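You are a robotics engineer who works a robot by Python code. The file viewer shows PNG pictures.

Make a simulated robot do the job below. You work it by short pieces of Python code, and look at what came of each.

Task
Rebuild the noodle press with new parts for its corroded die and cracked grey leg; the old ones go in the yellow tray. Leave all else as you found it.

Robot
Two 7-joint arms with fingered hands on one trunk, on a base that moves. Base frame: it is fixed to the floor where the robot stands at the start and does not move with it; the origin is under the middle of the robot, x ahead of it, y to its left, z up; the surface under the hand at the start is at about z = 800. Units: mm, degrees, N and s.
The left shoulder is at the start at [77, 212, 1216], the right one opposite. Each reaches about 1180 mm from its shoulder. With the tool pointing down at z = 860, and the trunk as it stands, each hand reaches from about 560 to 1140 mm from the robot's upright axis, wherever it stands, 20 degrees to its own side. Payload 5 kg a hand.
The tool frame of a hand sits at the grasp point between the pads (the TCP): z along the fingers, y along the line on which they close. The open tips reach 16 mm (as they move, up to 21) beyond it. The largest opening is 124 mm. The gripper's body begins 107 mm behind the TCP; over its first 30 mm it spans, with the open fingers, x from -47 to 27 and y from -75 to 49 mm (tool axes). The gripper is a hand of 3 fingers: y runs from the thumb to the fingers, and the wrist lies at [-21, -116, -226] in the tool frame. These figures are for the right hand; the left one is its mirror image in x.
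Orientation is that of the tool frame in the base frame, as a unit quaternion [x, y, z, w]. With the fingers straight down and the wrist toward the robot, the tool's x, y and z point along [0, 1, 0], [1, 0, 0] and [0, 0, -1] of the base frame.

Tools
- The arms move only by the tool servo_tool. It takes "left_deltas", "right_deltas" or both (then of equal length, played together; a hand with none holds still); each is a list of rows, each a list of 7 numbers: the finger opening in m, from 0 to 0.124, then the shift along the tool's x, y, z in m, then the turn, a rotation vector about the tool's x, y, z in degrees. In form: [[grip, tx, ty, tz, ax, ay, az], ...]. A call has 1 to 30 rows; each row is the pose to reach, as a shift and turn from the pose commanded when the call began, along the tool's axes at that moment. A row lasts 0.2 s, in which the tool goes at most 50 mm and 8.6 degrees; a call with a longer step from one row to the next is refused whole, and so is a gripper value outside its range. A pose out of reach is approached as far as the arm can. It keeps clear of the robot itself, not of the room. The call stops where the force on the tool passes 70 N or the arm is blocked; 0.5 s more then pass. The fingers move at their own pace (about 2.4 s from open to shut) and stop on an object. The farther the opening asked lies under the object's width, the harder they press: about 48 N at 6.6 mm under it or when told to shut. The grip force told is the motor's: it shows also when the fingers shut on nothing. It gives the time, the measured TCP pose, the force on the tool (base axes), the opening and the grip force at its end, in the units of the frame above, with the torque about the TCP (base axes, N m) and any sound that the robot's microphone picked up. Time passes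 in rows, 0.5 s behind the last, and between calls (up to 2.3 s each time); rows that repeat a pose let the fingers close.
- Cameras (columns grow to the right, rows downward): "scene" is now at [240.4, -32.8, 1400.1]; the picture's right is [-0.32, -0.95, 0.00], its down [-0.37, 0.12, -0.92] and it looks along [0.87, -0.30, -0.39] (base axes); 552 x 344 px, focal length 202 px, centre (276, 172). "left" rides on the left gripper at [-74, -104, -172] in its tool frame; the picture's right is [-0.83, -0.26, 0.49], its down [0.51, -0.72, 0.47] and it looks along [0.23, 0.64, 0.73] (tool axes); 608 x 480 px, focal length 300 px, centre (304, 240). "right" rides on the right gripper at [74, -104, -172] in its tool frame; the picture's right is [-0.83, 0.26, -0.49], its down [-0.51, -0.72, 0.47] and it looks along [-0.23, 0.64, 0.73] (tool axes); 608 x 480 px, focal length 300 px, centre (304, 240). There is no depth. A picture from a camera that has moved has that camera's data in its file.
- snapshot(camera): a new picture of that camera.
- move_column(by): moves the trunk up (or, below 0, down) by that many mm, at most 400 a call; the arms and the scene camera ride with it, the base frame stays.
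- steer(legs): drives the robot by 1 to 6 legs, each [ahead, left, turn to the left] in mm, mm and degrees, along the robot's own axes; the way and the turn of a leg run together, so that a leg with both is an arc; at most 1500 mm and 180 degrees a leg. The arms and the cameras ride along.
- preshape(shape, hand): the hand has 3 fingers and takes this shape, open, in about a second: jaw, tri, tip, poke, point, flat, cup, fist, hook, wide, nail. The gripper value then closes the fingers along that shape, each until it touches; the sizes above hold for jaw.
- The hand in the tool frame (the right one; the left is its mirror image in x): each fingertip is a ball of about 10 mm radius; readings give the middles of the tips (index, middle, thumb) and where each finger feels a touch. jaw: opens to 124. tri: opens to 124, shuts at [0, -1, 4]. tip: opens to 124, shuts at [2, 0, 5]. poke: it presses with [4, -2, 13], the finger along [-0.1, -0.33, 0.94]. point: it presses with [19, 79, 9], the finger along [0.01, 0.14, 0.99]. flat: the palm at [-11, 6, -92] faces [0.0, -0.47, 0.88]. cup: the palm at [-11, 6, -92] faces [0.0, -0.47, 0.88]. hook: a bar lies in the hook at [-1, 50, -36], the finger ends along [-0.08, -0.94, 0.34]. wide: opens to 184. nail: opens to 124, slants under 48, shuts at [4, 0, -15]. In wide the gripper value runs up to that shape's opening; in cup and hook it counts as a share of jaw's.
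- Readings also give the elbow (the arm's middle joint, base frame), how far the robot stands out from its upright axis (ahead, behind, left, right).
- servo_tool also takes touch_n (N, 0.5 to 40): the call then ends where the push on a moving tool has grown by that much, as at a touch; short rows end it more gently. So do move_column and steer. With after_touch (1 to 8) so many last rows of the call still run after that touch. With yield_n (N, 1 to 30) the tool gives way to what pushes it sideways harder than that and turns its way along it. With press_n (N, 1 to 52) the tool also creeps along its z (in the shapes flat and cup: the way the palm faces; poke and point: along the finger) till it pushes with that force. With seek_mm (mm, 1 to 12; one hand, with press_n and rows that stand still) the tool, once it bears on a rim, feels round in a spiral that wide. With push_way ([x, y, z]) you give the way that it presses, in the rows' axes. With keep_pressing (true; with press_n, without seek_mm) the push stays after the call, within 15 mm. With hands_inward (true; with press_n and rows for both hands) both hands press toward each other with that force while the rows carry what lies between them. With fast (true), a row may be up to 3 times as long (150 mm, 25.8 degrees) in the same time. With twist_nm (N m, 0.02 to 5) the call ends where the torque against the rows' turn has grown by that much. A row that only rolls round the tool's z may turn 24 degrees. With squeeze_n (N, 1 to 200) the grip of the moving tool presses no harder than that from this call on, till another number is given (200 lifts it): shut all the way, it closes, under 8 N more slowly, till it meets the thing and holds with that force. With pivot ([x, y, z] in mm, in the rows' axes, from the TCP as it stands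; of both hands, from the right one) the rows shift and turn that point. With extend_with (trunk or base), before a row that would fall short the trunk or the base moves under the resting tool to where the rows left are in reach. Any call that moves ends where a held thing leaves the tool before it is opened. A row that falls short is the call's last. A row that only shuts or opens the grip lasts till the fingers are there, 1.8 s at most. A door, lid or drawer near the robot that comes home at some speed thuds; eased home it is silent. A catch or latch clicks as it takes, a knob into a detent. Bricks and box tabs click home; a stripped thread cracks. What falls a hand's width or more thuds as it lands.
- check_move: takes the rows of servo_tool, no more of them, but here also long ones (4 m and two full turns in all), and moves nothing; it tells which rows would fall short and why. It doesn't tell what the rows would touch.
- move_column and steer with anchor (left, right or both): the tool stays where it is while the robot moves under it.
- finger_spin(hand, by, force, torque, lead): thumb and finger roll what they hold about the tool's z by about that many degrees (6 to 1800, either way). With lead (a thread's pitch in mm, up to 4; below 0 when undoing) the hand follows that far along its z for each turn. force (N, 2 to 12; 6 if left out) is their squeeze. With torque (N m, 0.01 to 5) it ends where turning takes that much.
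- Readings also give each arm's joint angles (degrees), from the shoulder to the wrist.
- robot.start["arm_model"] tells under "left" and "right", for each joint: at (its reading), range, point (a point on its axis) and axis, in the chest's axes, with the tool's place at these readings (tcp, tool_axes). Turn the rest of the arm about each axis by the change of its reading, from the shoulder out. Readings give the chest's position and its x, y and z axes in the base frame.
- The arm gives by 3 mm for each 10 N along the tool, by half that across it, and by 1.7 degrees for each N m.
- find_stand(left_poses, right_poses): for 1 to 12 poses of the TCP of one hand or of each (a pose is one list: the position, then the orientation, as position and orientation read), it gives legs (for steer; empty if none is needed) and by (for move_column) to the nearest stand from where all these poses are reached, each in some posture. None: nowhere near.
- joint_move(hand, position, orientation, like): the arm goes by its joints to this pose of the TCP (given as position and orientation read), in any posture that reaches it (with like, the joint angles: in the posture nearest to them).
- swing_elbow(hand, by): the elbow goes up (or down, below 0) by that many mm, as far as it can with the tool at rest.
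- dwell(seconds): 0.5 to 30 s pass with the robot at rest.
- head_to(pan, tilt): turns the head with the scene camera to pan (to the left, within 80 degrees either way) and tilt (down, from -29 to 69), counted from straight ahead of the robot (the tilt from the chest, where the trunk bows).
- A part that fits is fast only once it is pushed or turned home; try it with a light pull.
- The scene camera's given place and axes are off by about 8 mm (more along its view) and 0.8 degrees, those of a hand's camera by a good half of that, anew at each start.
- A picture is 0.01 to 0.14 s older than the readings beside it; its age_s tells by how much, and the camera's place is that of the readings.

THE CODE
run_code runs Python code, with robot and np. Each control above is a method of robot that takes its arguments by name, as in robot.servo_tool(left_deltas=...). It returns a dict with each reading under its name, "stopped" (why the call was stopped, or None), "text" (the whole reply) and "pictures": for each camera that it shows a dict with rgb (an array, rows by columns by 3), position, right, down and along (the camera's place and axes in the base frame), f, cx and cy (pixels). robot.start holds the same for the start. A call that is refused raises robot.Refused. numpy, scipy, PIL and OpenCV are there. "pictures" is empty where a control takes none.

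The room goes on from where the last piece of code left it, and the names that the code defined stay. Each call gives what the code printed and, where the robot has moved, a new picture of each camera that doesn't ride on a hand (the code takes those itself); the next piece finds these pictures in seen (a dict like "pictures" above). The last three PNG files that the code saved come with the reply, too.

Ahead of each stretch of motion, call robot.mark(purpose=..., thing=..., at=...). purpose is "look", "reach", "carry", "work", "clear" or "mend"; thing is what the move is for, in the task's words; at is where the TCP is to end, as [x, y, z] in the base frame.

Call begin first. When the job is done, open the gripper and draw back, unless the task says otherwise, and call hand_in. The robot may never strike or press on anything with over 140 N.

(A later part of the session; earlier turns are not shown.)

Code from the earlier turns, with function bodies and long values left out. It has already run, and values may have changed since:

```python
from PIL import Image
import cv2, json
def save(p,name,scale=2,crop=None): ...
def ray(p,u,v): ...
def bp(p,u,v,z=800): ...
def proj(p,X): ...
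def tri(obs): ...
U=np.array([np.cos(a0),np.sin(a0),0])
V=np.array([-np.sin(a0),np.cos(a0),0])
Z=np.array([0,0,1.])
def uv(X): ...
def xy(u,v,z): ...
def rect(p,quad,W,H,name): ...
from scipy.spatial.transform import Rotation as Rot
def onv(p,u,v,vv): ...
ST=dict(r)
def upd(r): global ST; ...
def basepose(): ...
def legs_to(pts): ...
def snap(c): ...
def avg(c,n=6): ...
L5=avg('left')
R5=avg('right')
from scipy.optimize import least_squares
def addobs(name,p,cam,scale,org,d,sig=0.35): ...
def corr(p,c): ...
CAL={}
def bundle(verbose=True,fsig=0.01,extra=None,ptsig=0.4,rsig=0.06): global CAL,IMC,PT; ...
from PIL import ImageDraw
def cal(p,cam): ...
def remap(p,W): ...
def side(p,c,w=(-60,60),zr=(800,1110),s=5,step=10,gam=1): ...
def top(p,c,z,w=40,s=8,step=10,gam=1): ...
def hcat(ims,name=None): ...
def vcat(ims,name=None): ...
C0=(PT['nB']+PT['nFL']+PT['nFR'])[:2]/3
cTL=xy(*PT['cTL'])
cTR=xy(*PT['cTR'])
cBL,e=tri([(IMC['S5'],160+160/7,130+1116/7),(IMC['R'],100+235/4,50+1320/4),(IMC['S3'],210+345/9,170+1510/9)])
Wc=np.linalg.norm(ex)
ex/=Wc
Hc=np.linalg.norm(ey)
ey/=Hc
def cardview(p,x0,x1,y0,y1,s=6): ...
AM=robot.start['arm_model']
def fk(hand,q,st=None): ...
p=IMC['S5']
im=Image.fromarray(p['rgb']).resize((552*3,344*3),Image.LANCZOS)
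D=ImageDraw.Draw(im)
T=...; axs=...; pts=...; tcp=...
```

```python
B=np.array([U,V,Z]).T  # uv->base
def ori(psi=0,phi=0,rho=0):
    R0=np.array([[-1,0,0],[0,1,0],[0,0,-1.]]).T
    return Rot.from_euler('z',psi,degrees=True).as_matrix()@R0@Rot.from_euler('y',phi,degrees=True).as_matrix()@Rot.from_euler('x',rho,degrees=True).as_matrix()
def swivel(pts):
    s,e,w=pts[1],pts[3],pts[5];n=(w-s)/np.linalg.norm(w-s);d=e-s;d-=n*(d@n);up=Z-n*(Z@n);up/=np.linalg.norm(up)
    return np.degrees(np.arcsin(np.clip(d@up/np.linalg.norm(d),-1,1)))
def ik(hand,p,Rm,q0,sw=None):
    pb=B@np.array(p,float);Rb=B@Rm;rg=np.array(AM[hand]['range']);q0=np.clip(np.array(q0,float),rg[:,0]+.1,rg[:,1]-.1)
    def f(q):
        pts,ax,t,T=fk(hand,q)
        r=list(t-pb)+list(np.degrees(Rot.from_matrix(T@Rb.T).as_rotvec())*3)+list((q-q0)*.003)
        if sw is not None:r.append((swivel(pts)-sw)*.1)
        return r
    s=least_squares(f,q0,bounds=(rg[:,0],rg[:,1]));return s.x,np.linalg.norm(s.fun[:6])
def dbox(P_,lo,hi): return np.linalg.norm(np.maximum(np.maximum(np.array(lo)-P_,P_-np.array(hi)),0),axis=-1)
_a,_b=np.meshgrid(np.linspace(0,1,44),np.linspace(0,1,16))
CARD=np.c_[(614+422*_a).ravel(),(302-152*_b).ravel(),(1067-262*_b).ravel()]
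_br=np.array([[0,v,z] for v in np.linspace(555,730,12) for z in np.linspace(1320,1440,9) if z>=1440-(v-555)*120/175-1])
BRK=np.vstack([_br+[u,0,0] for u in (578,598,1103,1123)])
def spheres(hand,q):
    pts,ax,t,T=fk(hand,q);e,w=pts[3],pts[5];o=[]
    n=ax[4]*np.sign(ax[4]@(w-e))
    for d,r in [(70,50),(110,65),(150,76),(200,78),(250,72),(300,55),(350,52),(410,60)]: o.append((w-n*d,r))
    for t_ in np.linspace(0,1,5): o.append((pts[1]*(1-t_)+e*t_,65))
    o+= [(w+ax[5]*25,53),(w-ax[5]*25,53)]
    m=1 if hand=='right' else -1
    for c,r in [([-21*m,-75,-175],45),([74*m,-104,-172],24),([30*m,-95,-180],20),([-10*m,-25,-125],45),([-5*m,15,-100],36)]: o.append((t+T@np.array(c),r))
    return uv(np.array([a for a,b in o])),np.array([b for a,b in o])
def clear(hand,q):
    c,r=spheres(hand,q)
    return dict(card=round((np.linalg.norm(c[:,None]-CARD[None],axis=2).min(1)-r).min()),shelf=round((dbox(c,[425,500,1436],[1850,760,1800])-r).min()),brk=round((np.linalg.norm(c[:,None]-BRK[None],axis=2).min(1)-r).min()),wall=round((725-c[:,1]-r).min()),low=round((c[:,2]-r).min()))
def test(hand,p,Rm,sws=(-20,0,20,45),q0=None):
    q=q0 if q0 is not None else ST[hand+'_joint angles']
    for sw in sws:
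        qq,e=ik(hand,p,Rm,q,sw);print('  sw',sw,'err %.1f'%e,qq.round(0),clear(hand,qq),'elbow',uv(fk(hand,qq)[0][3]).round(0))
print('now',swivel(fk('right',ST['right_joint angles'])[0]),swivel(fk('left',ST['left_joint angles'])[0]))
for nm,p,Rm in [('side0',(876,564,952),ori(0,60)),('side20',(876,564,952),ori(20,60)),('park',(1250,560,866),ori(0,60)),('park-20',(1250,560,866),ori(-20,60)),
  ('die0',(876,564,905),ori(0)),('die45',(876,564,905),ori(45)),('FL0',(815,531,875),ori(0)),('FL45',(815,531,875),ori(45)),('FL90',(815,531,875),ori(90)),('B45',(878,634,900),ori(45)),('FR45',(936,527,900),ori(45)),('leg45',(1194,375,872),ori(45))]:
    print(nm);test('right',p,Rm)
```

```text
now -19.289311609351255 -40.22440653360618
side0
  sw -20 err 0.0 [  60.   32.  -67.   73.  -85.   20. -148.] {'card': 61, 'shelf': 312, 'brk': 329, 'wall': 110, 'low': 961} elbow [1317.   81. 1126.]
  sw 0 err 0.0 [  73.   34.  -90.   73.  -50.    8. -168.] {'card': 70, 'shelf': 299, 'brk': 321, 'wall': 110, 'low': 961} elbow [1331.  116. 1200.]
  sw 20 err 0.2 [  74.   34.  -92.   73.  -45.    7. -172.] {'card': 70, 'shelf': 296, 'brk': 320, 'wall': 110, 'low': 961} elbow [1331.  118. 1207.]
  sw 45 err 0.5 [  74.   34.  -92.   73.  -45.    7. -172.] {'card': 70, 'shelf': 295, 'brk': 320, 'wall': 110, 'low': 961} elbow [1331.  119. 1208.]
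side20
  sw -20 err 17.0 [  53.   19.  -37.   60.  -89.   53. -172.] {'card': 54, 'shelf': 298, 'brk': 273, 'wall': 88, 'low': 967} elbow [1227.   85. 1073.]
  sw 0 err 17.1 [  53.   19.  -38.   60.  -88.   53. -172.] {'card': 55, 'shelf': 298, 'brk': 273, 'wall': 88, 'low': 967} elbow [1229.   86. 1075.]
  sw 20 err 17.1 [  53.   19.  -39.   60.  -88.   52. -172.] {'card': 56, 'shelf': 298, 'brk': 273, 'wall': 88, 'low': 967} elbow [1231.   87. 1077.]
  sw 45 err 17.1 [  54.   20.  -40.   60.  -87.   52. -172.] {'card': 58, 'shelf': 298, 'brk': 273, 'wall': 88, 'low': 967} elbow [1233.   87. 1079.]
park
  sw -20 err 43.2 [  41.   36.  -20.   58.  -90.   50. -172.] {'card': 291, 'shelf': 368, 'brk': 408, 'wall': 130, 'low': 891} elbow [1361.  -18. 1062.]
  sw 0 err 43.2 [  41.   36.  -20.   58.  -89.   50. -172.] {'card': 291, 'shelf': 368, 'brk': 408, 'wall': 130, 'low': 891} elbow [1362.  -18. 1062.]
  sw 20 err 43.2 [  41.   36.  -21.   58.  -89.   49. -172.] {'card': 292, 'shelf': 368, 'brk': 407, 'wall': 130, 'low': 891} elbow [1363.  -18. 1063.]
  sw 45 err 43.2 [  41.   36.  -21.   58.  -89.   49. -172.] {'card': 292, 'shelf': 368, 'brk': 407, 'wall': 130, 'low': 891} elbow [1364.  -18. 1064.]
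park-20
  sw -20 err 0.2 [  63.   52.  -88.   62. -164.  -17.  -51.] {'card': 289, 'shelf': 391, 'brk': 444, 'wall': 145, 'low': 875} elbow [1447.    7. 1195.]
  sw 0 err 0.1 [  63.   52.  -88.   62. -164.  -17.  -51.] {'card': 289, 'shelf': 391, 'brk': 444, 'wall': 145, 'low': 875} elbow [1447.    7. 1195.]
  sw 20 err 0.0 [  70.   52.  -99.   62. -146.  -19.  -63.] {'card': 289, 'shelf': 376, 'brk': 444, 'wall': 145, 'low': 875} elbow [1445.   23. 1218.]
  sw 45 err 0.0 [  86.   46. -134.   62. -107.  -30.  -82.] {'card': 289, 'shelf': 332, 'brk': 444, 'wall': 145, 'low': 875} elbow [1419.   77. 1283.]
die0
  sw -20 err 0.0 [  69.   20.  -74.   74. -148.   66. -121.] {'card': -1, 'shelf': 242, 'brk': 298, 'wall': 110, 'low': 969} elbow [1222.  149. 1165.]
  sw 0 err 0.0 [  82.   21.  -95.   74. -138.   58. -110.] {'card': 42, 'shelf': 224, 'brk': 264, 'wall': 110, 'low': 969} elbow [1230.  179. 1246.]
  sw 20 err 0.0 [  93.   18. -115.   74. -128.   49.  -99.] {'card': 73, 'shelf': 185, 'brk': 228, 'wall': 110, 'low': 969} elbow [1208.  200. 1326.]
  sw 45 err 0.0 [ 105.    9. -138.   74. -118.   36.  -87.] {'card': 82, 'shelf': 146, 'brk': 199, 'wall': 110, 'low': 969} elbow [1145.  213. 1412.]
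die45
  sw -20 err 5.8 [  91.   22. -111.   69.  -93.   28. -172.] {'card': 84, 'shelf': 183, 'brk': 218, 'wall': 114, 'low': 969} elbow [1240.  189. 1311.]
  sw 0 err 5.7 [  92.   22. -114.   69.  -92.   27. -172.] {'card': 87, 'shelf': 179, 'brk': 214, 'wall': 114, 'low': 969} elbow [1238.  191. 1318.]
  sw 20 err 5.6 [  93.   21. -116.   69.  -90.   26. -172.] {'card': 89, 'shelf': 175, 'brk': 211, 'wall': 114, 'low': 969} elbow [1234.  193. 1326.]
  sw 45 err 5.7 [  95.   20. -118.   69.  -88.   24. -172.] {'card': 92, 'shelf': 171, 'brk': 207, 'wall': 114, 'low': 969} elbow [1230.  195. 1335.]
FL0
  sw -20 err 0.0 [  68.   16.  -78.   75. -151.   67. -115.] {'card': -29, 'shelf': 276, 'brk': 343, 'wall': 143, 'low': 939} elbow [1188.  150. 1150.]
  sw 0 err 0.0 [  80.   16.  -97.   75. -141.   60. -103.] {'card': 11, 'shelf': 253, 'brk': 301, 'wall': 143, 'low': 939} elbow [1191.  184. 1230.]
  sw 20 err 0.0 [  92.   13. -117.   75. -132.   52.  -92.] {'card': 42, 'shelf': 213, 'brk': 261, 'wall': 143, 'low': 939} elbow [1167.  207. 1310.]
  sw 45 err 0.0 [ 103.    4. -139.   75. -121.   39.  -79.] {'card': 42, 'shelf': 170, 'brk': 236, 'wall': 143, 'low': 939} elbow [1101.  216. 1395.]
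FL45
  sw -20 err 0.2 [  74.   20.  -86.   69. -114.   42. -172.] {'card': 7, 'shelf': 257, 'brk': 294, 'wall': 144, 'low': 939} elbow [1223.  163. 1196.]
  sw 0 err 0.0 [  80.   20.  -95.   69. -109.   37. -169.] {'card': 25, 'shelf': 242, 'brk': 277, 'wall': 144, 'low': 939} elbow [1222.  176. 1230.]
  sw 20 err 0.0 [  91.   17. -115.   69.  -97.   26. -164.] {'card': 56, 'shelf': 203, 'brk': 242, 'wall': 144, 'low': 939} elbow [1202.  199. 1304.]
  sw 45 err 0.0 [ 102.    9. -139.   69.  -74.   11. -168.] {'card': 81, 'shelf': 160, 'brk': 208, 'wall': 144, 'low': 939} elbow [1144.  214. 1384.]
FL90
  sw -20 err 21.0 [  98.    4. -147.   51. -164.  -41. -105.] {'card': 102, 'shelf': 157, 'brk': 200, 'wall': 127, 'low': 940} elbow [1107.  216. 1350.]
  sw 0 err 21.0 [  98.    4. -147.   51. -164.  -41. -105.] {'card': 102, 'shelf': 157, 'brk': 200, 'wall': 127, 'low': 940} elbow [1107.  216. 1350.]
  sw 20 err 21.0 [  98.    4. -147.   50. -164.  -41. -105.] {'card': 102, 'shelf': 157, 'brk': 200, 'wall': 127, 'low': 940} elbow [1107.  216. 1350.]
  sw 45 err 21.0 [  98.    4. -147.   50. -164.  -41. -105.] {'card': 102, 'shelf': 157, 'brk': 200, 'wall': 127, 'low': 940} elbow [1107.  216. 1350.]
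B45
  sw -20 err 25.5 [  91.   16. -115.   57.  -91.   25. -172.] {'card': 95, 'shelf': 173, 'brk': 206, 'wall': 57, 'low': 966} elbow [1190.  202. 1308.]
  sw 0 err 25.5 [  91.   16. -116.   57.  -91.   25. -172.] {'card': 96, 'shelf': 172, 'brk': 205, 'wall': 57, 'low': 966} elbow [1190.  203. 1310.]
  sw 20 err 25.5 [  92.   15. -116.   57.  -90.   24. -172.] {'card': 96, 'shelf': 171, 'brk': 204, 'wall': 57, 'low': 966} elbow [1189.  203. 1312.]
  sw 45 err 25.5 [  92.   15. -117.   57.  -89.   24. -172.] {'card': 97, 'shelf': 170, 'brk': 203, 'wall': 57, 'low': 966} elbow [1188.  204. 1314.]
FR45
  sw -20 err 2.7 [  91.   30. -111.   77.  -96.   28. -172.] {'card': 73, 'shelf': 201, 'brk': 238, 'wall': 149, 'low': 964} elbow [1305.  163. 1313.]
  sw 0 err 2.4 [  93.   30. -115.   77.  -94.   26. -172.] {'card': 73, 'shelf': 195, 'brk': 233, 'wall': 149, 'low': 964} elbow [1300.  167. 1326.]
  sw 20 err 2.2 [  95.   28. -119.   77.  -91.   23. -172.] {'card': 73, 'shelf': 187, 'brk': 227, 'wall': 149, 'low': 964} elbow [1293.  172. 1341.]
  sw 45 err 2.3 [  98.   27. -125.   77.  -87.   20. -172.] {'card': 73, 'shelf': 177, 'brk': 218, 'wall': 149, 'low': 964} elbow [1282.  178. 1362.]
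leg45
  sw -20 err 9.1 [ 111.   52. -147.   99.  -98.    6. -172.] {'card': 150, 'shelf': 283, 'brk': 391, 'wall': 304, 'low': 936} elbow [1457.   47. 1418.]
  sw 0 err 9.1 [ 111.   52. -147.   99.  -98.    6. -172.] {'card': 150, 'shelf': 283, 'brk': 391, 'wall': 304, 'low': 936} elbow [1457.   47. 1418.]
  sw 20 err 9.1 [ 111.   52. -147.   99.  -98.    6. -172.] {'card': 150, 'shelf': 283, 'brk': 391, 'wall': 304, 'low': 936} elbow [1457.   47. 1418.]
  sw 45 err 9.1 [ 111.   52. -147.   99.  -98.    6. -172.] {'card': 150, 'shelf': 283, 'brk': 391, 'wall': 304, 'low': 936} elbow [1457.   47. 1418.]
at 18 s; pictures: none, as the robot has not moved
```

```python
from scipy.spatial.transform import Slerp
from scipy.ndimage import gaussian_filter1d
def meas(h): return uv(ST[h+'_position']),B.T@Rot.from_quat(ST[h+'_orientation']).as_matrix()
CMD={h:list(meas(h))+[124.] for h in ['left','right']}
LOG=[]
def path(h,wps,v=40,w=7,ease=True,rnd=12,hold=0,start=None):
    """wps: list of (pos,R,grip[,speed mm/row]); None keeps the last value"""
    p,Rm,g=start or CMD[h];Ps=[np.array(p,float)];Rs=[Rm];Gs=[g];T=[0.]
    for wp in wps:
        p2=Ps[-1] if wp[0] is None else np.array(wp[0],float);R2=Rs[-1] if wp[1] is None else wp[1];g2=Gs[-1] if wp[2] is None else wp[2]
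        vv=wp[3] if len(wp)>3 else v
        ang=np.degrees(Rot.from_matrix(Rs[-1].T@R2).magnitude())
        T.append(T[-1]+max(np.linalg.norm(p2-Ps[-1])/vv,ang/w,abs(g2-Gs[-1])/12,1e-3));Ps.append(p2);Rs.append(R2);Gs.append(g2)
    T=np.array(T);Ps=np.array(Ps);sl=Slerp(T,Rot.from_matrix(np.array(Rs)))
    ramp=min(1.5,T[-1]) if ease else 0
    n=max(1,int(np.ceil(T[-1]+ramp-1e-6)));tt=np.linspace(0,n,n*20+1)
    vel=np.minimum(1,np.minimum(tt,n-tt)/ramp) if ramp>0 else np.ones_like(tt)
    s=np.r_[0,np.cumsum((vel[1:]+vel[:-1])/2)];s=np.clip(s/s[-1]*T[-1],0,T[-1])
    X=np.array([np.interp(s,T,Ps[:,k]) for k in range(3)]).T
    if len(wps)>1 and rnd>0: X=gaussian_filter1d(X,rnd,axis=0,mode='nearest');X[-1]=Ps[-1]
    out=[(X[i],sl(s[i]).as_matrix(),float(np.interp(s[i],T,Gs))) for i in range(20,n*20+1,20)]
    return out+[out[-1]]*hold
def rows(h,ps):
    p0,R0,_=CMD[h]
    return [[float(np.clip(g,0,124))/1000]+[float(x) for x in R0.T@(p-p0)/1000]+[float(x) for x in np.degrees(Rot.from_matrix(R0.T@Rm).as_rotvec())] for p,Rm,g in ps]
def report(r,hands):
    print('t',r['time_s'],'stopped',r['stopped'])
    for l in r['text'].split('\n'):
        k=l.split(':')[0]
        if not any(k.endswith(e) for e in ['time_s','_position','_orientation','_wrist_force','_wrist_torque','_finger_gap','_grasp_force','_shape','_fingertips','_joint angles','_elbow','(down, up)','heading','stands out','chest position','chest axes','pan, tilt']): print('  >',l)
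    for h in hands:
        p,Rm=meas(h);e=np.degrees(Rot.from_matrix(Rm@CMD[h][1].T).as_rotvec())
        print(h,'pos',p,'-cmd',p-CMD[h][0],'rot',np.round(e,2).tolist(),'F',uv(r[h+'_wrist_force']),'T',np.round(uv(r[h+'_wrist_torque']),2).tolist(),'gap',r[h+'_finger_gap'],'grip',r[h+'_grasp_force'])
        q=r[h+'_joint angles'];print('   tips',r[h+'_fingertips'],'q',np.round(q).astype(int).tolist(),'sw %.0f'%swivel(fk(h,q)[0]),clear(h,q),'chest',uv(r['chest position']))
def play(right=None,left=None,quiet=False,**kw):
    ps={h:x for h,x in (('right',right),('left',left)) if x}
    n=max(len(x) for x in ps.values())
    ps={h:x+[x[-1]]*(n-len(x)) for h,x in ps.items()}
    for i in range(0,n,30):
        r=upd(robot.servo_tool(**{h+'_deltas':rows(h,x[i:i+30]) for h,x in ps.items()},**kw))
        for h,x in ps.items():
            CMD[h]=list(x[i:i+30][-1]);LOG.append((h,r['time_s'],CMD[h],meas(h),r['stopped'],dict(ST)))
        if r['stopped']: break
    if not quiet or r['stopped']: report(r,ps)
    return r
def check(h,ps):
    r=robot.check_move(**{h+'_deltas':rows(h,ps)});print(r['text'] if isinstance(r,dict) else r)
def mark(purpose,thing,p): robot.mark(purpose=purpose,thing=thing,at=[float(x) for x in xy(*p)])
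CX=np.array([876.2,564.0])
for phi in (55,60):
  for nm,p,Rm in [('pre',(963,564,1002),ori(0,phi)),('side',(876,564,952),ori(0,phi)),('up',(876,564,1050),ori(0,phi)),('park',(1200,570,867),ori(-25,phi)),('park',(1200,570,867),ori(-35,phi))]:
    print(nm,phi);test('right',p,Rm,sws=(-50,-30,-10),q0=[60,32,-67,73,-100,30,-130])
Rs=ori(0,58)
check('right',path('right',[((963,564,1005),Rs,85),((876,564,952),Rs,85)]))
```

```text
pre 55
  sw -50 err 0.0 [  45.   26.  -29.   78. -108.   47. -150.] {'card': 99, 'shelf': 254, 'brk': 266, 'wall': 110, 'low': 968} elbow [1290.   30. 1049.]
  sw -30 err 0.0 [  54.   36.  -50.   78.  -96.   35. -146.] {'card': 124, 'shelf': 254, 'brk': 266, 'wall': 110, 'low': 1019} elbow [1350.   48. 1114.]
  sw -10 err 0.0 [  68.   41.  -74.   78.  -80.   22. -147.] {'card': 128, 'shelf': 254, 'brk': 266, 'wall': 110, 'low': 1019} elbow [1383.   74. 1194.]
side 55
  sw -50 err 0.0 [  46.   21.  -36.   74. -113.   40. -147.] {'card': 28, 'shelf': 303, 'brk': 319, 'wall': 110, 'low': 952} elbow [1245.   41. 1036.]
  sw -30 err 0.0 [  55.   29.  -56.   74. -103.   29. -140.] {'card': 48, 'shelf': 303, 'brk': 320, 'wall': 110, 'low': 969} elbow [1300.   69. 1097.]
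  sw -10 err 0.0 [  67.   34.  -79.   74.  -91.   16. -136.] {'card': 62, 'shelf': 301, 'brk': 318, 'wall': 110, 'low': 969} elbow [1328.  102. 1171.]
up 55
  sw -50 err 0.0 [  49.   23.  -34.   82. -117.   47. -137.] {'card': 44, 'shelf': 206, 'brk': 241, 'wall': 110, 'low': 984} elbow [1260.   59. 1062.]
  sw -30 err 0.0 [  59.   32.  -55.   82. -109.   35. -129.] {'card': 77, 'shelf': 206, 'brk': 237, 'wall': 110, 'low': 1055} elbow [1321.   82. 1131.]
  sw -10 err 0.0 [  73.   37.  -78.   82. -100.   22. -122.] {'card': 104, 'shelf': 206, 'brk': 234, 'wall': 110, 'low': 1067} elbow [1352.  109. 1216.]
park 55
  sw -50 err 0.0 [  32.   31.  -15.   71. -113.   33. -151.] {'card': 225, 'shelf': 391, 'brk': 404, 'wall': 141, 'low': 884} elbow [1329.  -60. 1010.]
  sw -30 err 0.0 [  38.   41.  -35.   71. -104.   22. -143.] {'card': 227, 'shelf': 391, 'brk': 404, 'wall': 141, 'low': 884} elbow [1390.  -49. 1064.]
  sw -10 err 0.0 [  49.   48.  -60.   71.  -94.   10. -136.] {'card': 227, 'shelf': 391, 'brk': 404, 'wall': 141, 'low': 884} elbow [1429.  -22. 1131.]
park 55
  sw -50 err 0.0 [  29.   30.  -16.   77. -136.   29. -125.] {'card': 199, 'shelf': 392, 'brk': 401, 'wall': 155, 'low': 884} elbow [1326.  -79.  998.]
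  sw -30 err 0.0 [  35.   41.  -36.   77. -141.   21. -102.] {'card': 200, 'shelf': 392, 'brk': 401, 'wall': 155, 'low': 884} elbow [1391.  -63. 1056.]
  sw -10 err 0.0 [  47.   49.  -60.   77. -162.   14.  -64.] {'card': 204, 'shelf': 392, 'brk': 401, 'wall': 155, 'low': 884} elbow [1433.  -32. 1127.]
pre 60
  sw -50 err 0.0 [  44.   26.  -29.   76. -102.   45. -154.] {'card': 105, 'shelf': 263, 'brk': 272, 'wall': 110, 'low': 963} elbow [1290.   25. 1045.]
  sw -30 err 0.0 [  53.   36.  -49.   76.  -88.   32. -152.] {'card': 127, 'shelf': 263, 'brk': 272, 'wall': 110, 'low': 1011} elbow [1349.   44. 1109.]
  sw -10 err 0.0 [  66.   41.  -74.   76.  -66.   20. -159.] {'card': 134, 'shelf': 263, 'brk': 272, 'wall': 110, 'low': 1011} elbow [1382.   70. 1186.]
side 60
  sw -50 err 0.0 [  45.   21.  -35.   73. -105.   38. -152.] {'card': 35, 'shelf': 312, 'brk': 328, 'wall': 110, 'low': 947} elbow [1245.   37. 1033.]
  sw -30 err 0.0 [  54.   29.  -56.   73.  -93.   26. -148.] {'card': 54, 'shelf': 312, 'brk': 329, 'wall': 110, 'low': 961} elbow [1299.   65. 1091.]
  sw -10 err 0.0 [  66.   33.  -78.   73.  -73.   13. -153.] {'card': 66, 'shelf': 312, 'brk': 328, 'wall': 110, 'low': 961} elbow [1327.   98. 1163.]
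up 60
  sw -50 err 0.0 [  48.   23.  -34.   81. -112.   44. -140.] {'card': 45, 'shelf': 215, 'brk': 254, 'wall': 110, 'low': 978} elbow [1262.   53. 1056.]
  sw -30 err 0.0 [  58.   32.  -54.   81. -102.   31. -133.] {'card': 76, 'shelf': 215, 'brk': 254, 'wall': 110, 'low': 1047} elbow [1322.   76. 1124.]
  sw -10 err 0.0 [  72.   37.  -78.   81.  -90.   18. -130.] {'card': 99, 'shelf': 215, 'brk': 253, 'wall': 110, 'low': 1059} elbow [1354.  104. 1208.]
park 60
  sw -50 err 0.0 [  31.   30.  -15.   69. -103.   31. -158.] {'card': 229, 'shelf': 401, 'brk': 418, 'wall': 143, 'low': 876} elbow [1327.  -62. 1007.]
  sw -30 err 0.0 [  37.   40.  -35.   69.  -89.   19. -156.] {'card': 236, 'shelf': 401, 'brk': 418, 'wall': 143, 'low': 876} elbow [1386.  -51. 1060.]
  sw -10 err 0.0 [  48.   48.  -59.   69.  -60.    8. -169.] {'card': 236, 'shelf': 401, 'brk': 418, 'wall': 143, 'low': 876} elbow [1425.  -25. 1123.]
park 60
  sw -50 err 0.0 [  28.   30.  -15.   75. -128.   25. -130.] {'card': 206, 'shelf': 402, 'brk': 416, 'wall': 158, 'low': 876} elbow [1324.  -84.  994.]
  sw -30 err 0.0 [  34.   40.  -35.   75. -136.   15. -106.] {'card': 208, 'shelf': 402, 'brk': 416, 'wall': 158, 'low': 876} elbow [1388.  -68. 1050.]
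  sw -10 err 0.0 [  43.   47.  -54.   75. -164.   10.  -64.] {'card': 211, 'shelf': 402, 'brk': 416, 'wall': 158, 'low': 876} elbow [1424.  -44. 1105.]
every row is in reach
right fingertips at the last pose, as now bent (base frame): [[1075.0, 7.0, 956.0], [1085.0, -1.0, 935.0], [996.0, -113.0, 950.0]]
at 18 s; pictures: scene
```

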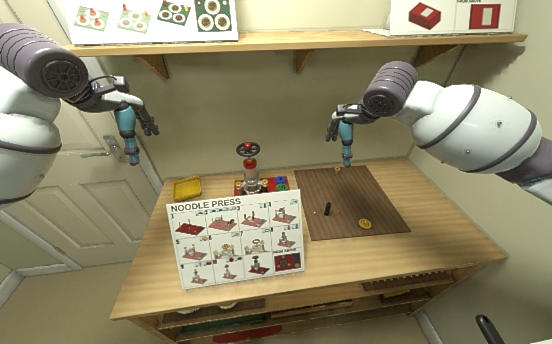

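```python
Rs=ori(0,58);G0=np.array([876.2,564,941.]);pre=G0-Rs[:,2]*100
mark('reach','noodle press barrel',G0)
r=play(right=path('right',[(pre,Rs,84)]))
R6=avg('right',4);L6=avg('left',4)
save(R6,'a.png',2);save(L6,'b.png',2)
```

```text
t 20.4 stopped None
  > right joints allow a turn about the tool's z of: [140.0, -10.0]
right pos [960.4 563.2 991.8] -cmd [-0.6 -0.8 -2.2] rot [-0.35, -0.08, 0.32] F [1.  0.3 1.5] T [-0.01, 0.02, -0.03] gap 82.2 grip 0.1
   tips [[8.7, 51.7, 5.1], [-16.3, 51.9, 5.0], [-0.6, -52.2, 4.4]] q [49, 32, -41, 76, -96, 38, -152] sw -38 {'card': 117, 'shelf': 268, 'brk': 277, 'wall': 110, 'low': 1000} chest [ 881.8 -283.4 1378. ]
at 20 s; pictures: scene, a.png, b.png
```

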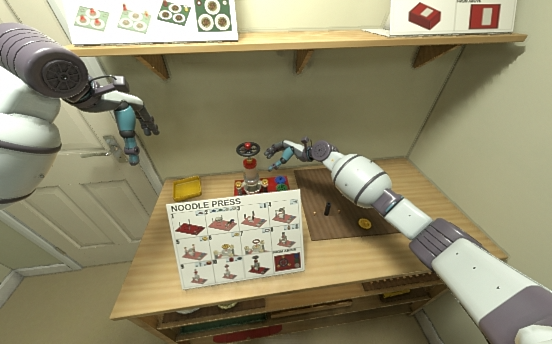

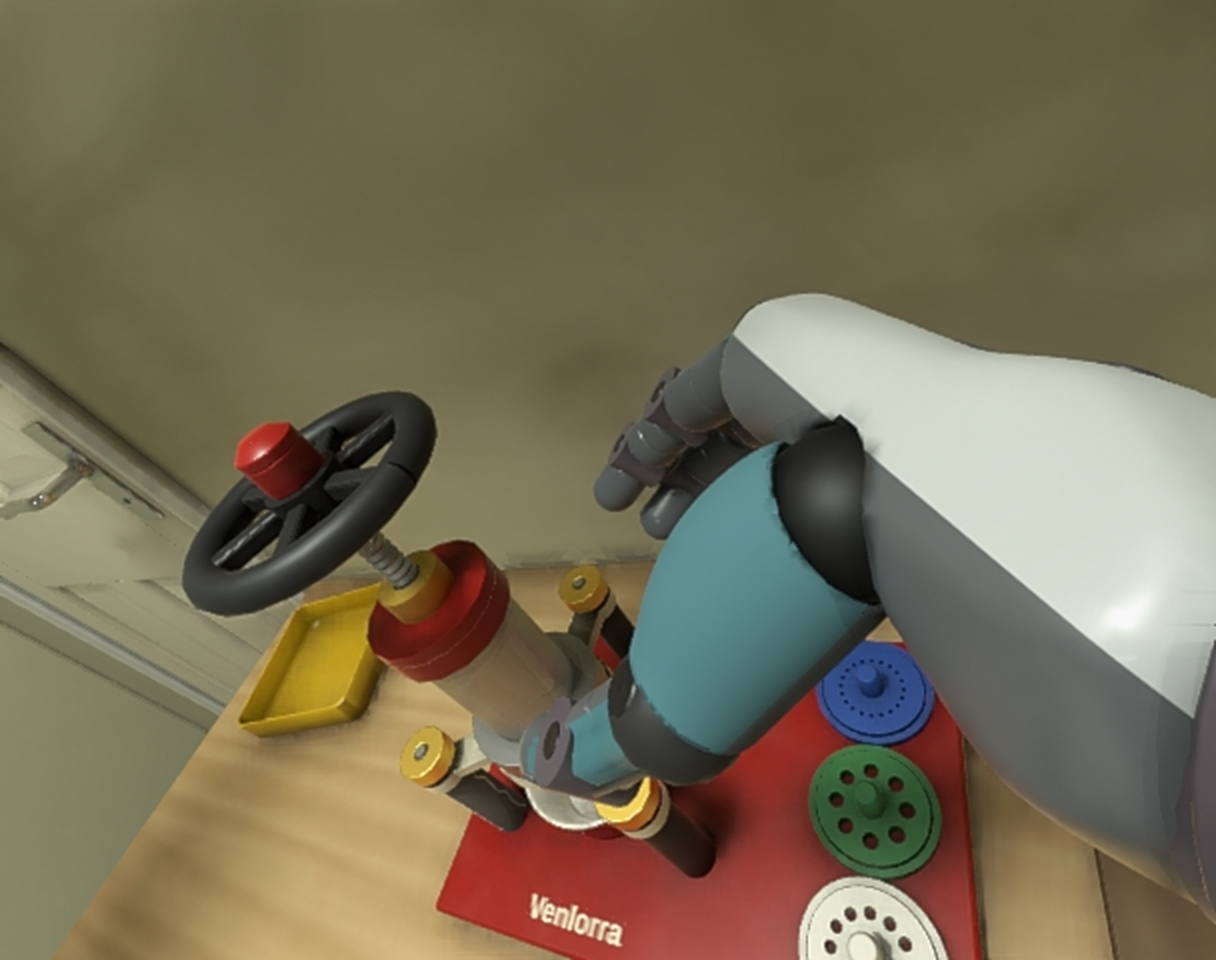

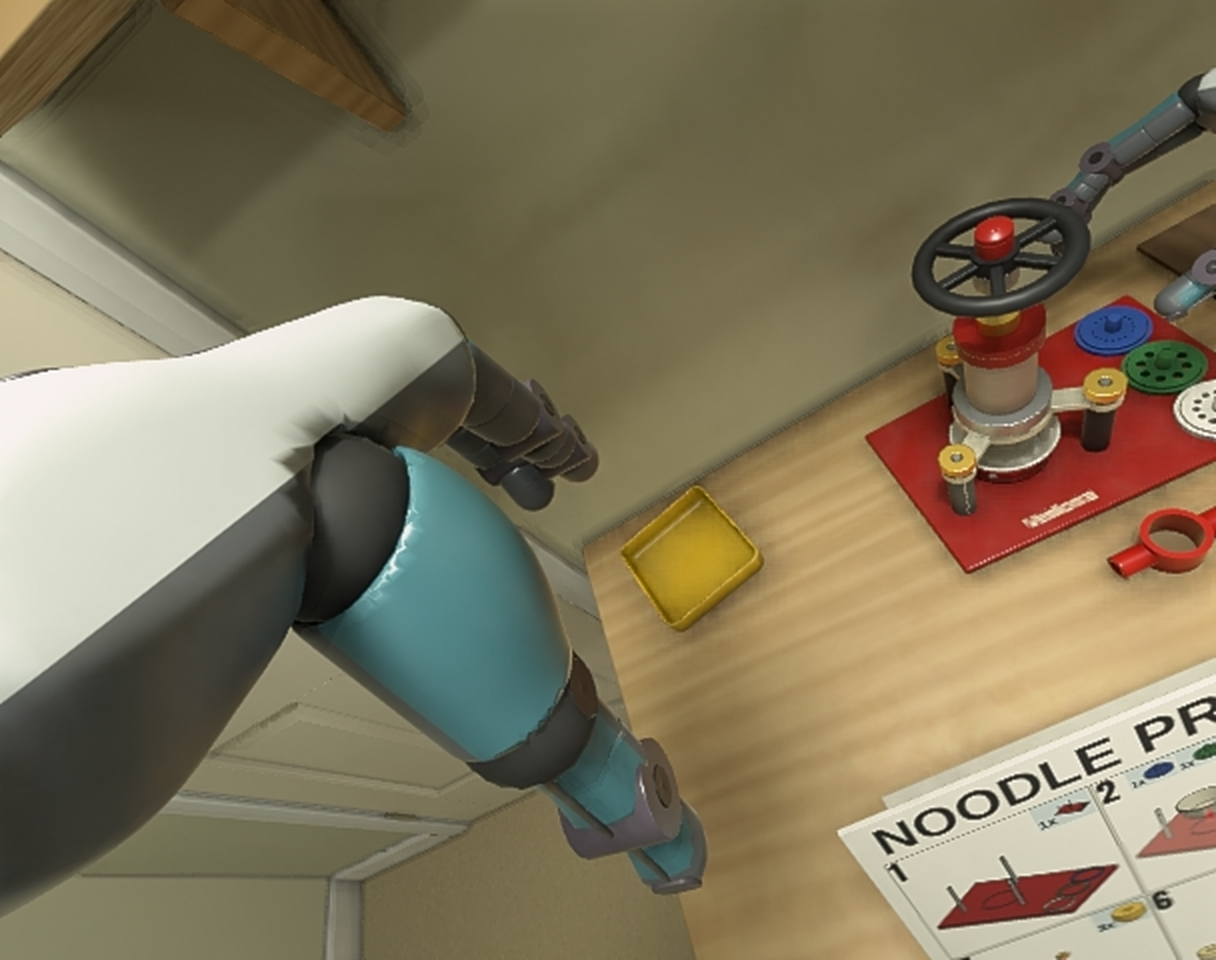

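```python
def anno(p,name,scale,crop,pts=(),circles=()):
    im=Image.fromarray(p['rgb']).crop(crop);im=im.resize((int(im.width*scale),int(im.height*scale)),Image.LANCZOS);D=ImageDraw.Draw(im)
    for X,rad in pts:
        c=(proj(p,xy(*X))-crop[:2])*scale;d=(xy(*X)-p['position'])@p['along'];rr=max(2,rad*p['f']/d*scale)
        D.ellipse([c[0]-rr,c[1]-rr,c[0]+rr,c[1]+rr],outline='cyan')
    for X,rad in circles:
        t=np.linspace(0,2*np.pi,49);W=(np.array(X)+rad*np.c_[np.cos(t),np.sin(t),0*t])@B.T
        c=(proj(p,W)-crop[:2])*scale
        for i in range(0,48,2): D.line([tuple(c[i]),tuple(c[i+1])],fill='lime')
    if name: im.save(name)
    return im
def tips(h):
    p,Rm=meas(h);return [p+Rm@np.array(t) for t in ST[h+'_fingertips']]
tp=[(t,9) for t in tips('right')]
anno(cal(R6,'right'),'a.png',5,(90,180,370,450),[(PT[k],0) for k in ['nFL','nB','nFR','knob','b1','b2']]+tp)
anno(cal(R6,'right'),'b.png',6,(380,300,520,480),[(PT[k],0) for k in ['green','white','b4']])
anno(cal(L6,'left'),'c.png',8,(490,50,608,180),tp)
print(robot.snapshot(camera='right')['text'])
```

```text
taken
at 20 s; pictures: a.png, b.png, c.png
```

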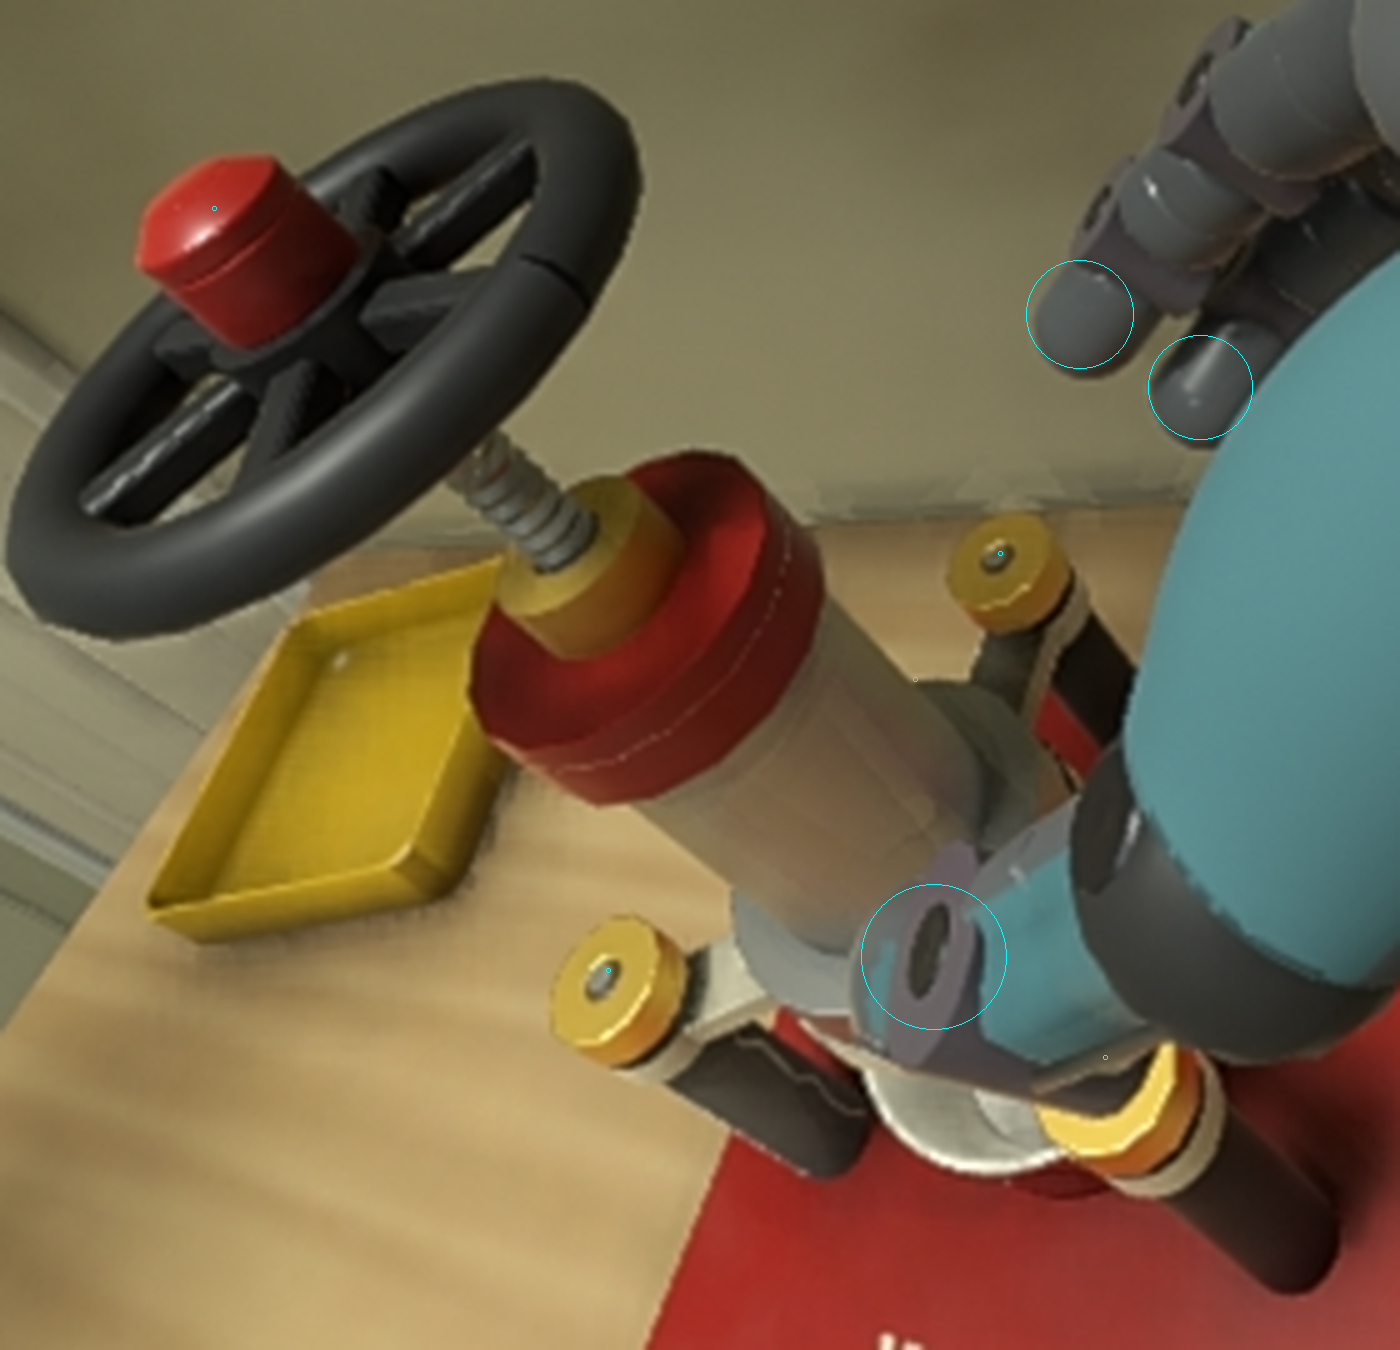

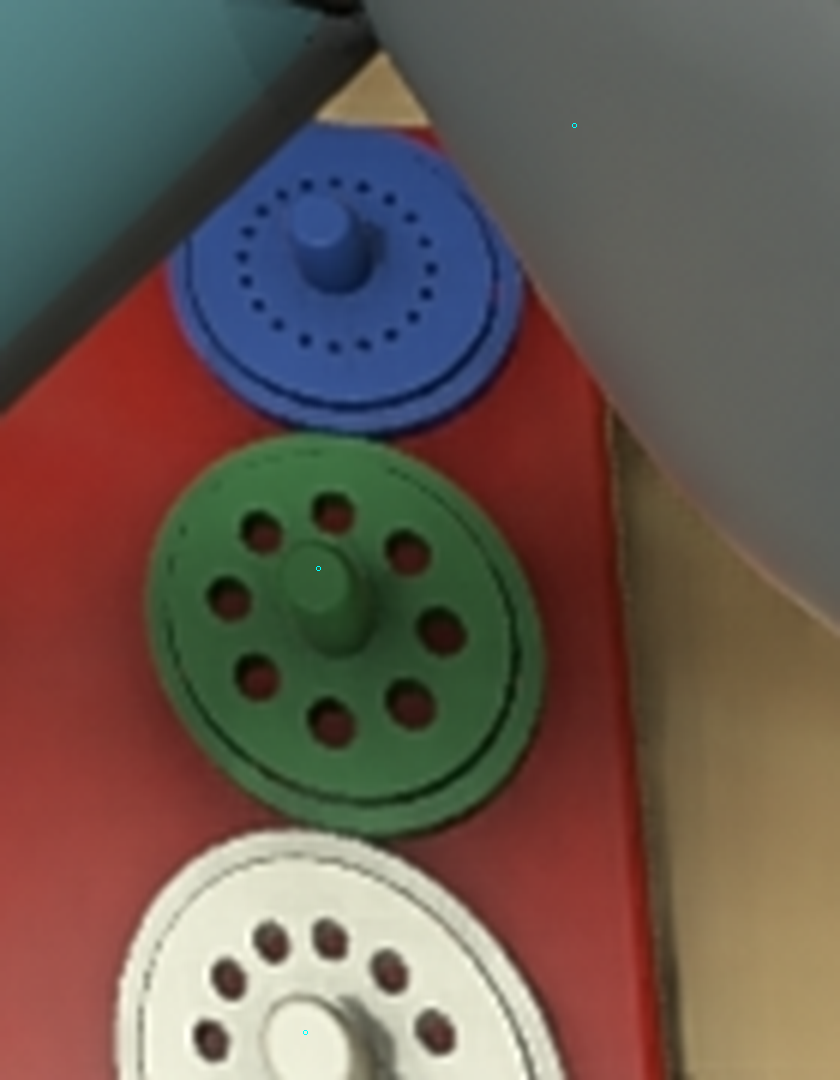

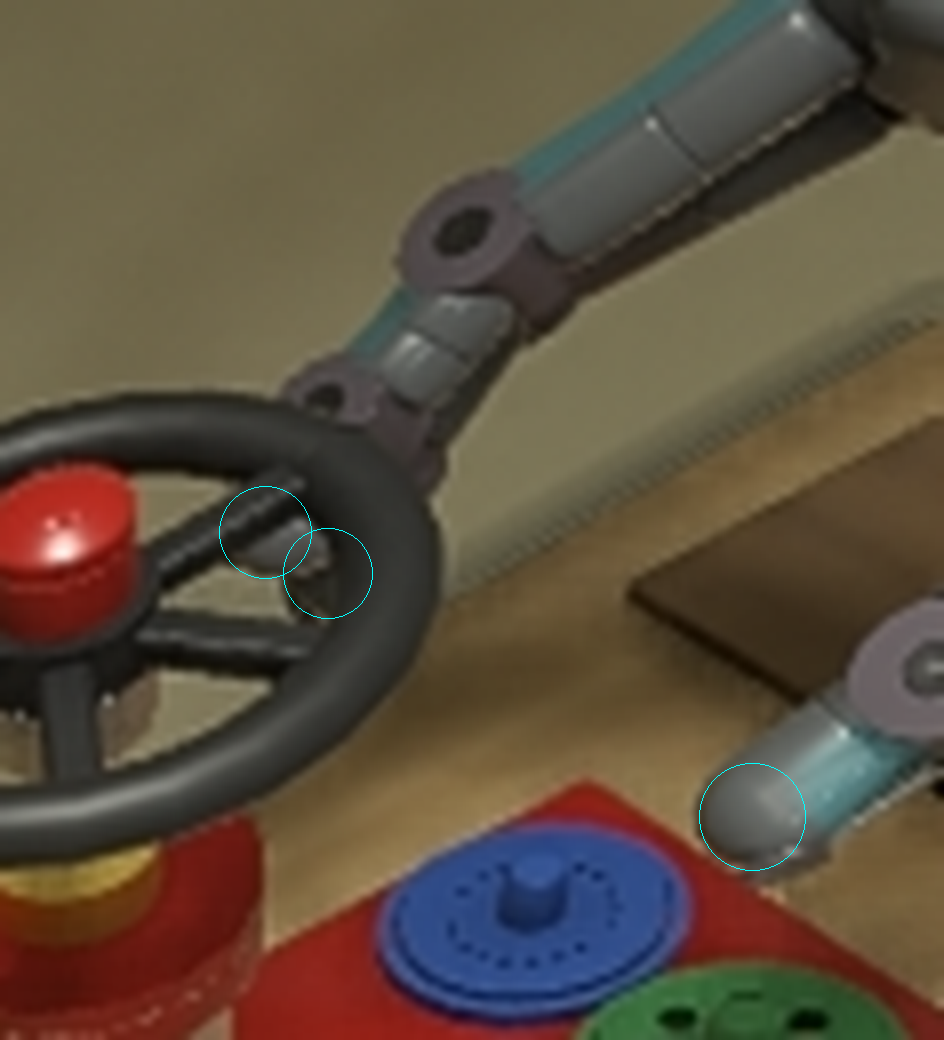

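```python
addobs('R6',R6,'right',5,(90,180),dict(nFL=(602,978),nB=(997,556),knob=(206,210),t1=(1085,321),t2=(1203,395)))
addobs('R6',R6,'right',6,(380,300),dict(green=(316,576),white=(307,1043),blue=(320,221)))
addobs('L5',L5,'left',6,(420,90),dict(blue=(822,410)))
addobs('R5',R5,'right',6,(0,20),dict(blue=(1143,1146)),0.5)
addobs('L6',L6,'left',8,(490,50),dict(t3=(753,815),blue=(536,872),m1=(629,591),b4=(588,779)))
KNOWN={'t1':xy(*tips('right')[0]),'t2':xy(*tips('right')[1]),'t3':xy(*tips('right')[2])}
def extra(C,X,Q): return np.concatenate([(X[k]-v)/0.7 for k,v in KNOWN.items()])
bundle(extra=extra)
C0=(PT['nB']+PT['nFL']+PT['nFR'])[:2]/3;print(C0)
hcat([side(IMC[k],C0,zr=(870,1110)) for k in ['R6','R5','L5']],'a.png')
```

```text
cost 60.06770666962241 rms 0.6149647178131711
left [1.44, 0.75, 1.28, 0.6, -0.25, -0.08, -0.0] [0.89, 0.93, 1.0, 0.1, 0.09, 0.09, 0.01]
right [2.58, 0.89, -3.98, 0.24, 0.73, -0.25, 0.0] [0.71, 0.71, 0.84, 0.09, 0.09, 0.09, 0.01]
scene [1.85, 9.07, 1.17, -0.5, -0.19, 0.42, 0.0] [1.85, 1.94, 1.75, 0.13, 0.13, 0.13, 0.01]
b1 [785.4 657.7 809. ] [1.  0.7 1.3]
b2 [780.5 475.1 809.5] [0.8 0.6 1.2]
b3 [1057.5  467.6  810.1] [0.9 0.8 1.2]
b4 [1062.8  650.8  810.3] [1.1 0.9 1.4]
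blue [1023.3  619.4  834.1] [0.8 0.8 1.2]
cTL [ 614.9  299.7 1064.5] [0.7 0.6 0.9]
cTR [1035.4  300.7 1066.4] [0.7 0.6 0.8]
die [1339.8  300.9  822.1] [2.3 1.3 4.3]
green [1021.5  561.   832.5] [0.7 0.8 1.3]
knob [ 875.6  563.7 1086.7] [0.5 0.5 0.6]
leg [1192.8  376.2  878.6] [1.1 0.8 1.3]
m1 [1113.2  699.1  803.6] [1.3 0.9 1.4]
m2 [1093.7  261.3  805.4] [0.9 0.8 1.4]
m3 [1508.8  240.9  808.9] [6.  2.1 5.6]
m4 [1528.1  677.7  809.2] [4.1 1.5 2.6]
nB [877.7 634.1 905.1] [0.6 0.7 0.8]
nFL [814.3 530.3 905.1] [0.5 0.5 0.8]
nFR [935.8 527.4 905.1] [0.6 0.6 0.9]
peg1 [1137.9  378.6  825.4] [1.  0.8 1.4]
peg3 [1248.3  373.7  825.1] [1.3 0.9 1.6]
t1 [951.6 614.9 995.8] [0.5 0.6 0.6]
t2 [964.6 614.8 974.8] [0.5 0.6 0.6]
t3 [957.2 511.6 989.6] [0.6 0.6 0.6]
tube [1339.9  639.7  838.2] [2.5 1.2 2. ]
white [1019.6  501.4  832.9] [0.6 0.7 1.2]
  out ('L', 'white') [0.1 1.2]
  out ('S', 'm1') [-1.3 -0.1]
[875.9 563.9]
at 20 s; pictures: a.png
```

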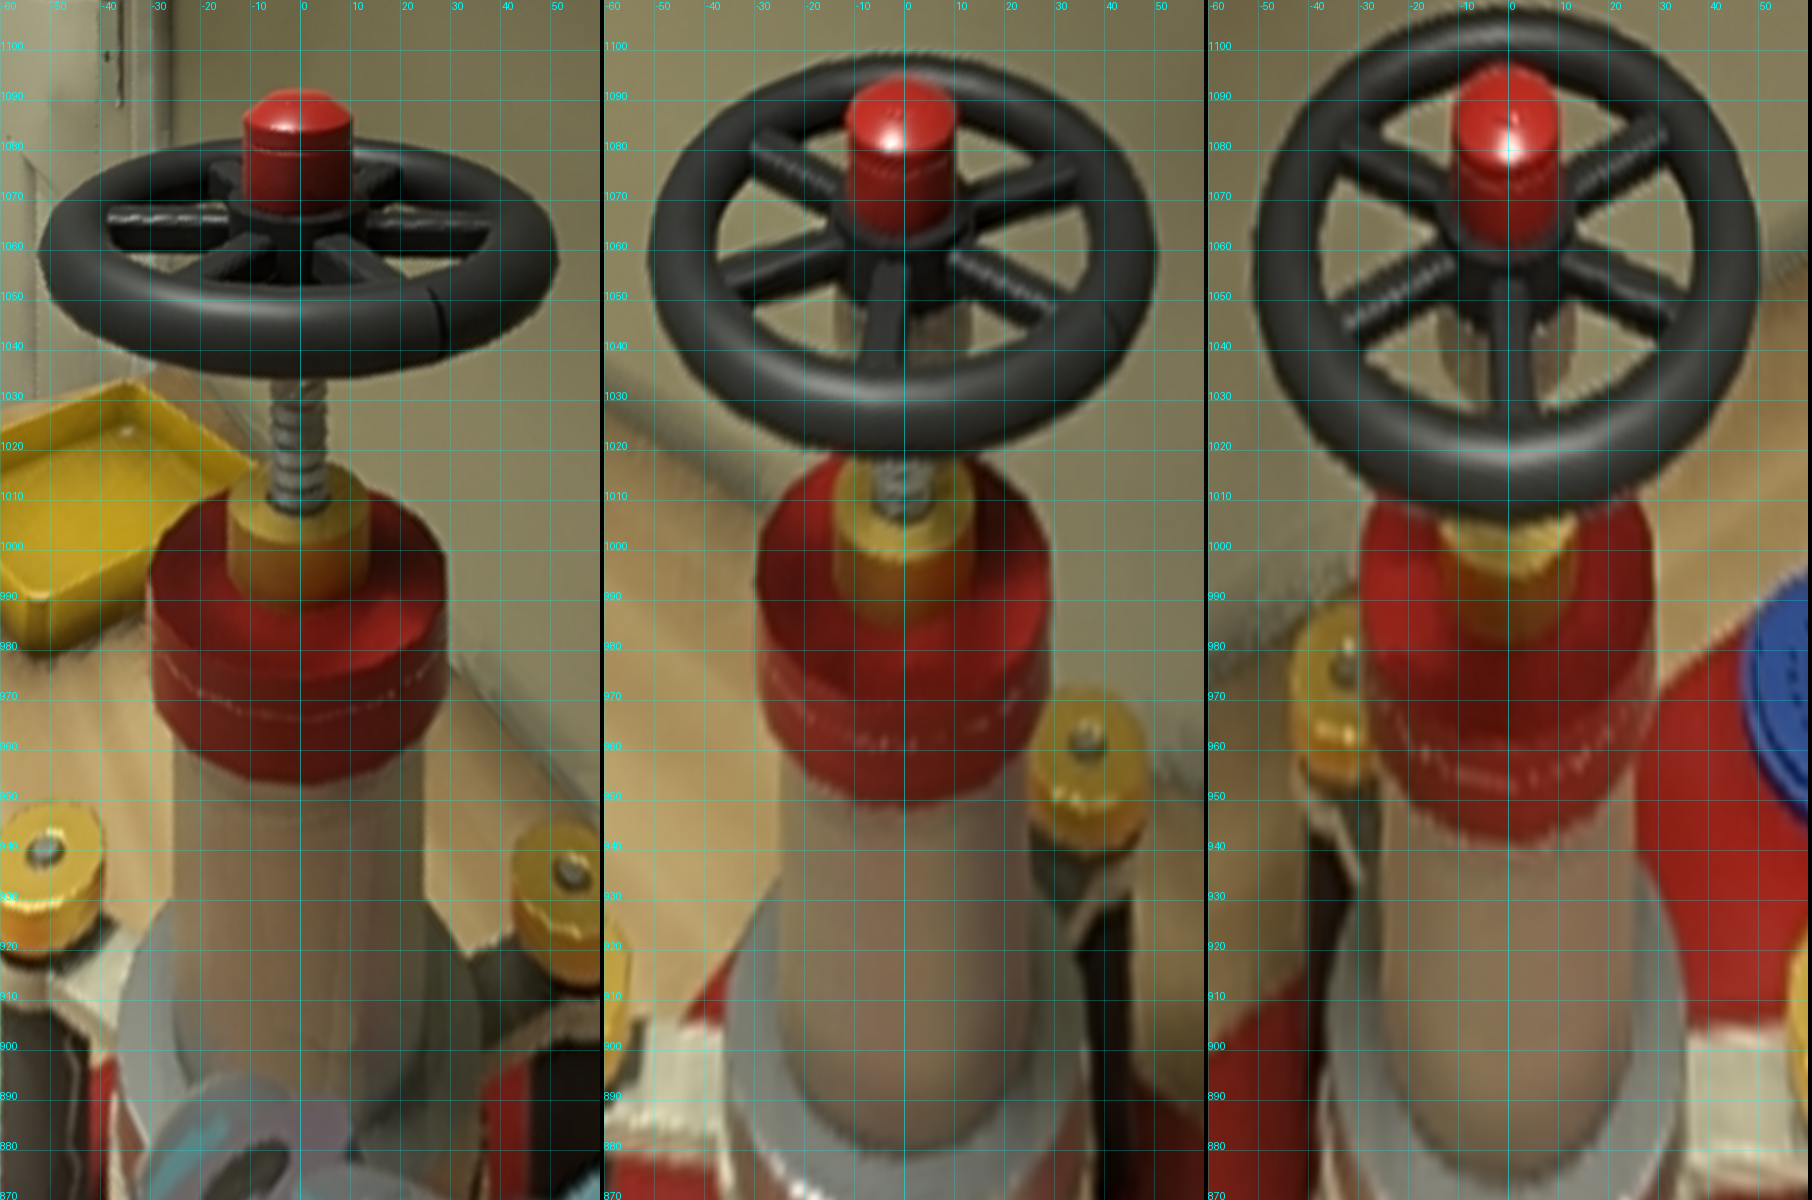

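```python
def sync(h): p,Rm=meas(h);CMD[h][0]=p;CMD[h][1]=Rm
sync('right')
CX=np.array([875.8,563.8]);G0=np.array([CX[0]+2.7,CX[1],942.])
mark('reach','noodle press barrel',G0)
r=play(right=path('right',[(G0,Rs,68)],v=25))
```

```text
t 22.1 stopped None
  > right joints allow a turn about the tool's z of: [130.0, -10.0]
right pos [880.5 564.5 943.7] -cmd [2.  0.7 1.7] rot [0.23, 0.05, -0.29] F [-0.6  0.2 -0.2] T [-0.0, 0.04, -0.01] gap 66.3 grip 0.0
   tips [[7.1, 42.5, 5.1], [-16.1, 43.2, 5.2], [0.1, -44.2, 4.4]] q [48, 25, -44, 72, -102, 33, -149] sw -41 {'card': 45, 'shelf': 319, 'brk': 332, 'wall': 109, 'low': 955} chest [ 881.8 -283.2 1378. ]
at 22 s; pictures: scene
```

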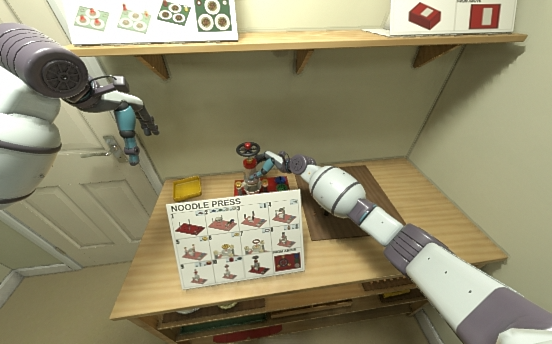

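```python
# undo the re-sync: the earlier offset was only settling
pc,Rc_,_=LOG[-2][2];pm,Rm_=LOG[-2][3];p2,R2,g=CMD['right']
CMD['right']=[pc+Rc_@Rm_.T@(p2-pm),Rc_@Rm_.T@R2,g];print(CMD['right'][0]-meas('right')[0])
G1=G0+[-1,0,0.5]
mark('reach','noodle press barrel',G1)
r=play(right=[(G1,Rs,56),(G1,Rs,0),(G1,Rs,0),(G1,Rs,0)],squeeze_n=35)
R7=avg('right',3);L7=avg('left',3)
hcat([anno(R7,None,4,(170,170,400,420)),anno(L7,None,6,(440,80,608,260))],'a.png')
```

```text
[-2.  -0.7 -1.7]
t 23.9 stopped None
  > left_mean force: [0.1, -0.28, 0.43]
  > right_mean force: [0.62, 1.07, 0.32]
  > right_touch: [[7.6, 23.8, 4.2], [-13.5, 23.3, 5.9], [0.2, -25.5, 5.5]]
  > right joints allow a turn about the tool's z of: [130.0, -10.0]
right pos [878.2 564.2 942.8] -cmd [0.7 0.4 0.3] rot [0.19, 0.04, -0.14] F [0.9 2.1 0.3] T [-0.02, -0.02, 0.04] gap 37.3 grip 35.2
   tips [[7.8, 30.0, 4.7], [-14.7, 29.7, 3.9], [0.0, -31.7, 3.1]] q [48, 25, -44, 72, -103, 33, -149] sw -41 {'card': 44, 'shelf': 319, 'brk': 333, 'wall': 110, 'low': 954} chest [ 881.8 -282.8 1377.9]
at 24 s; pictures: scene, a.png
```

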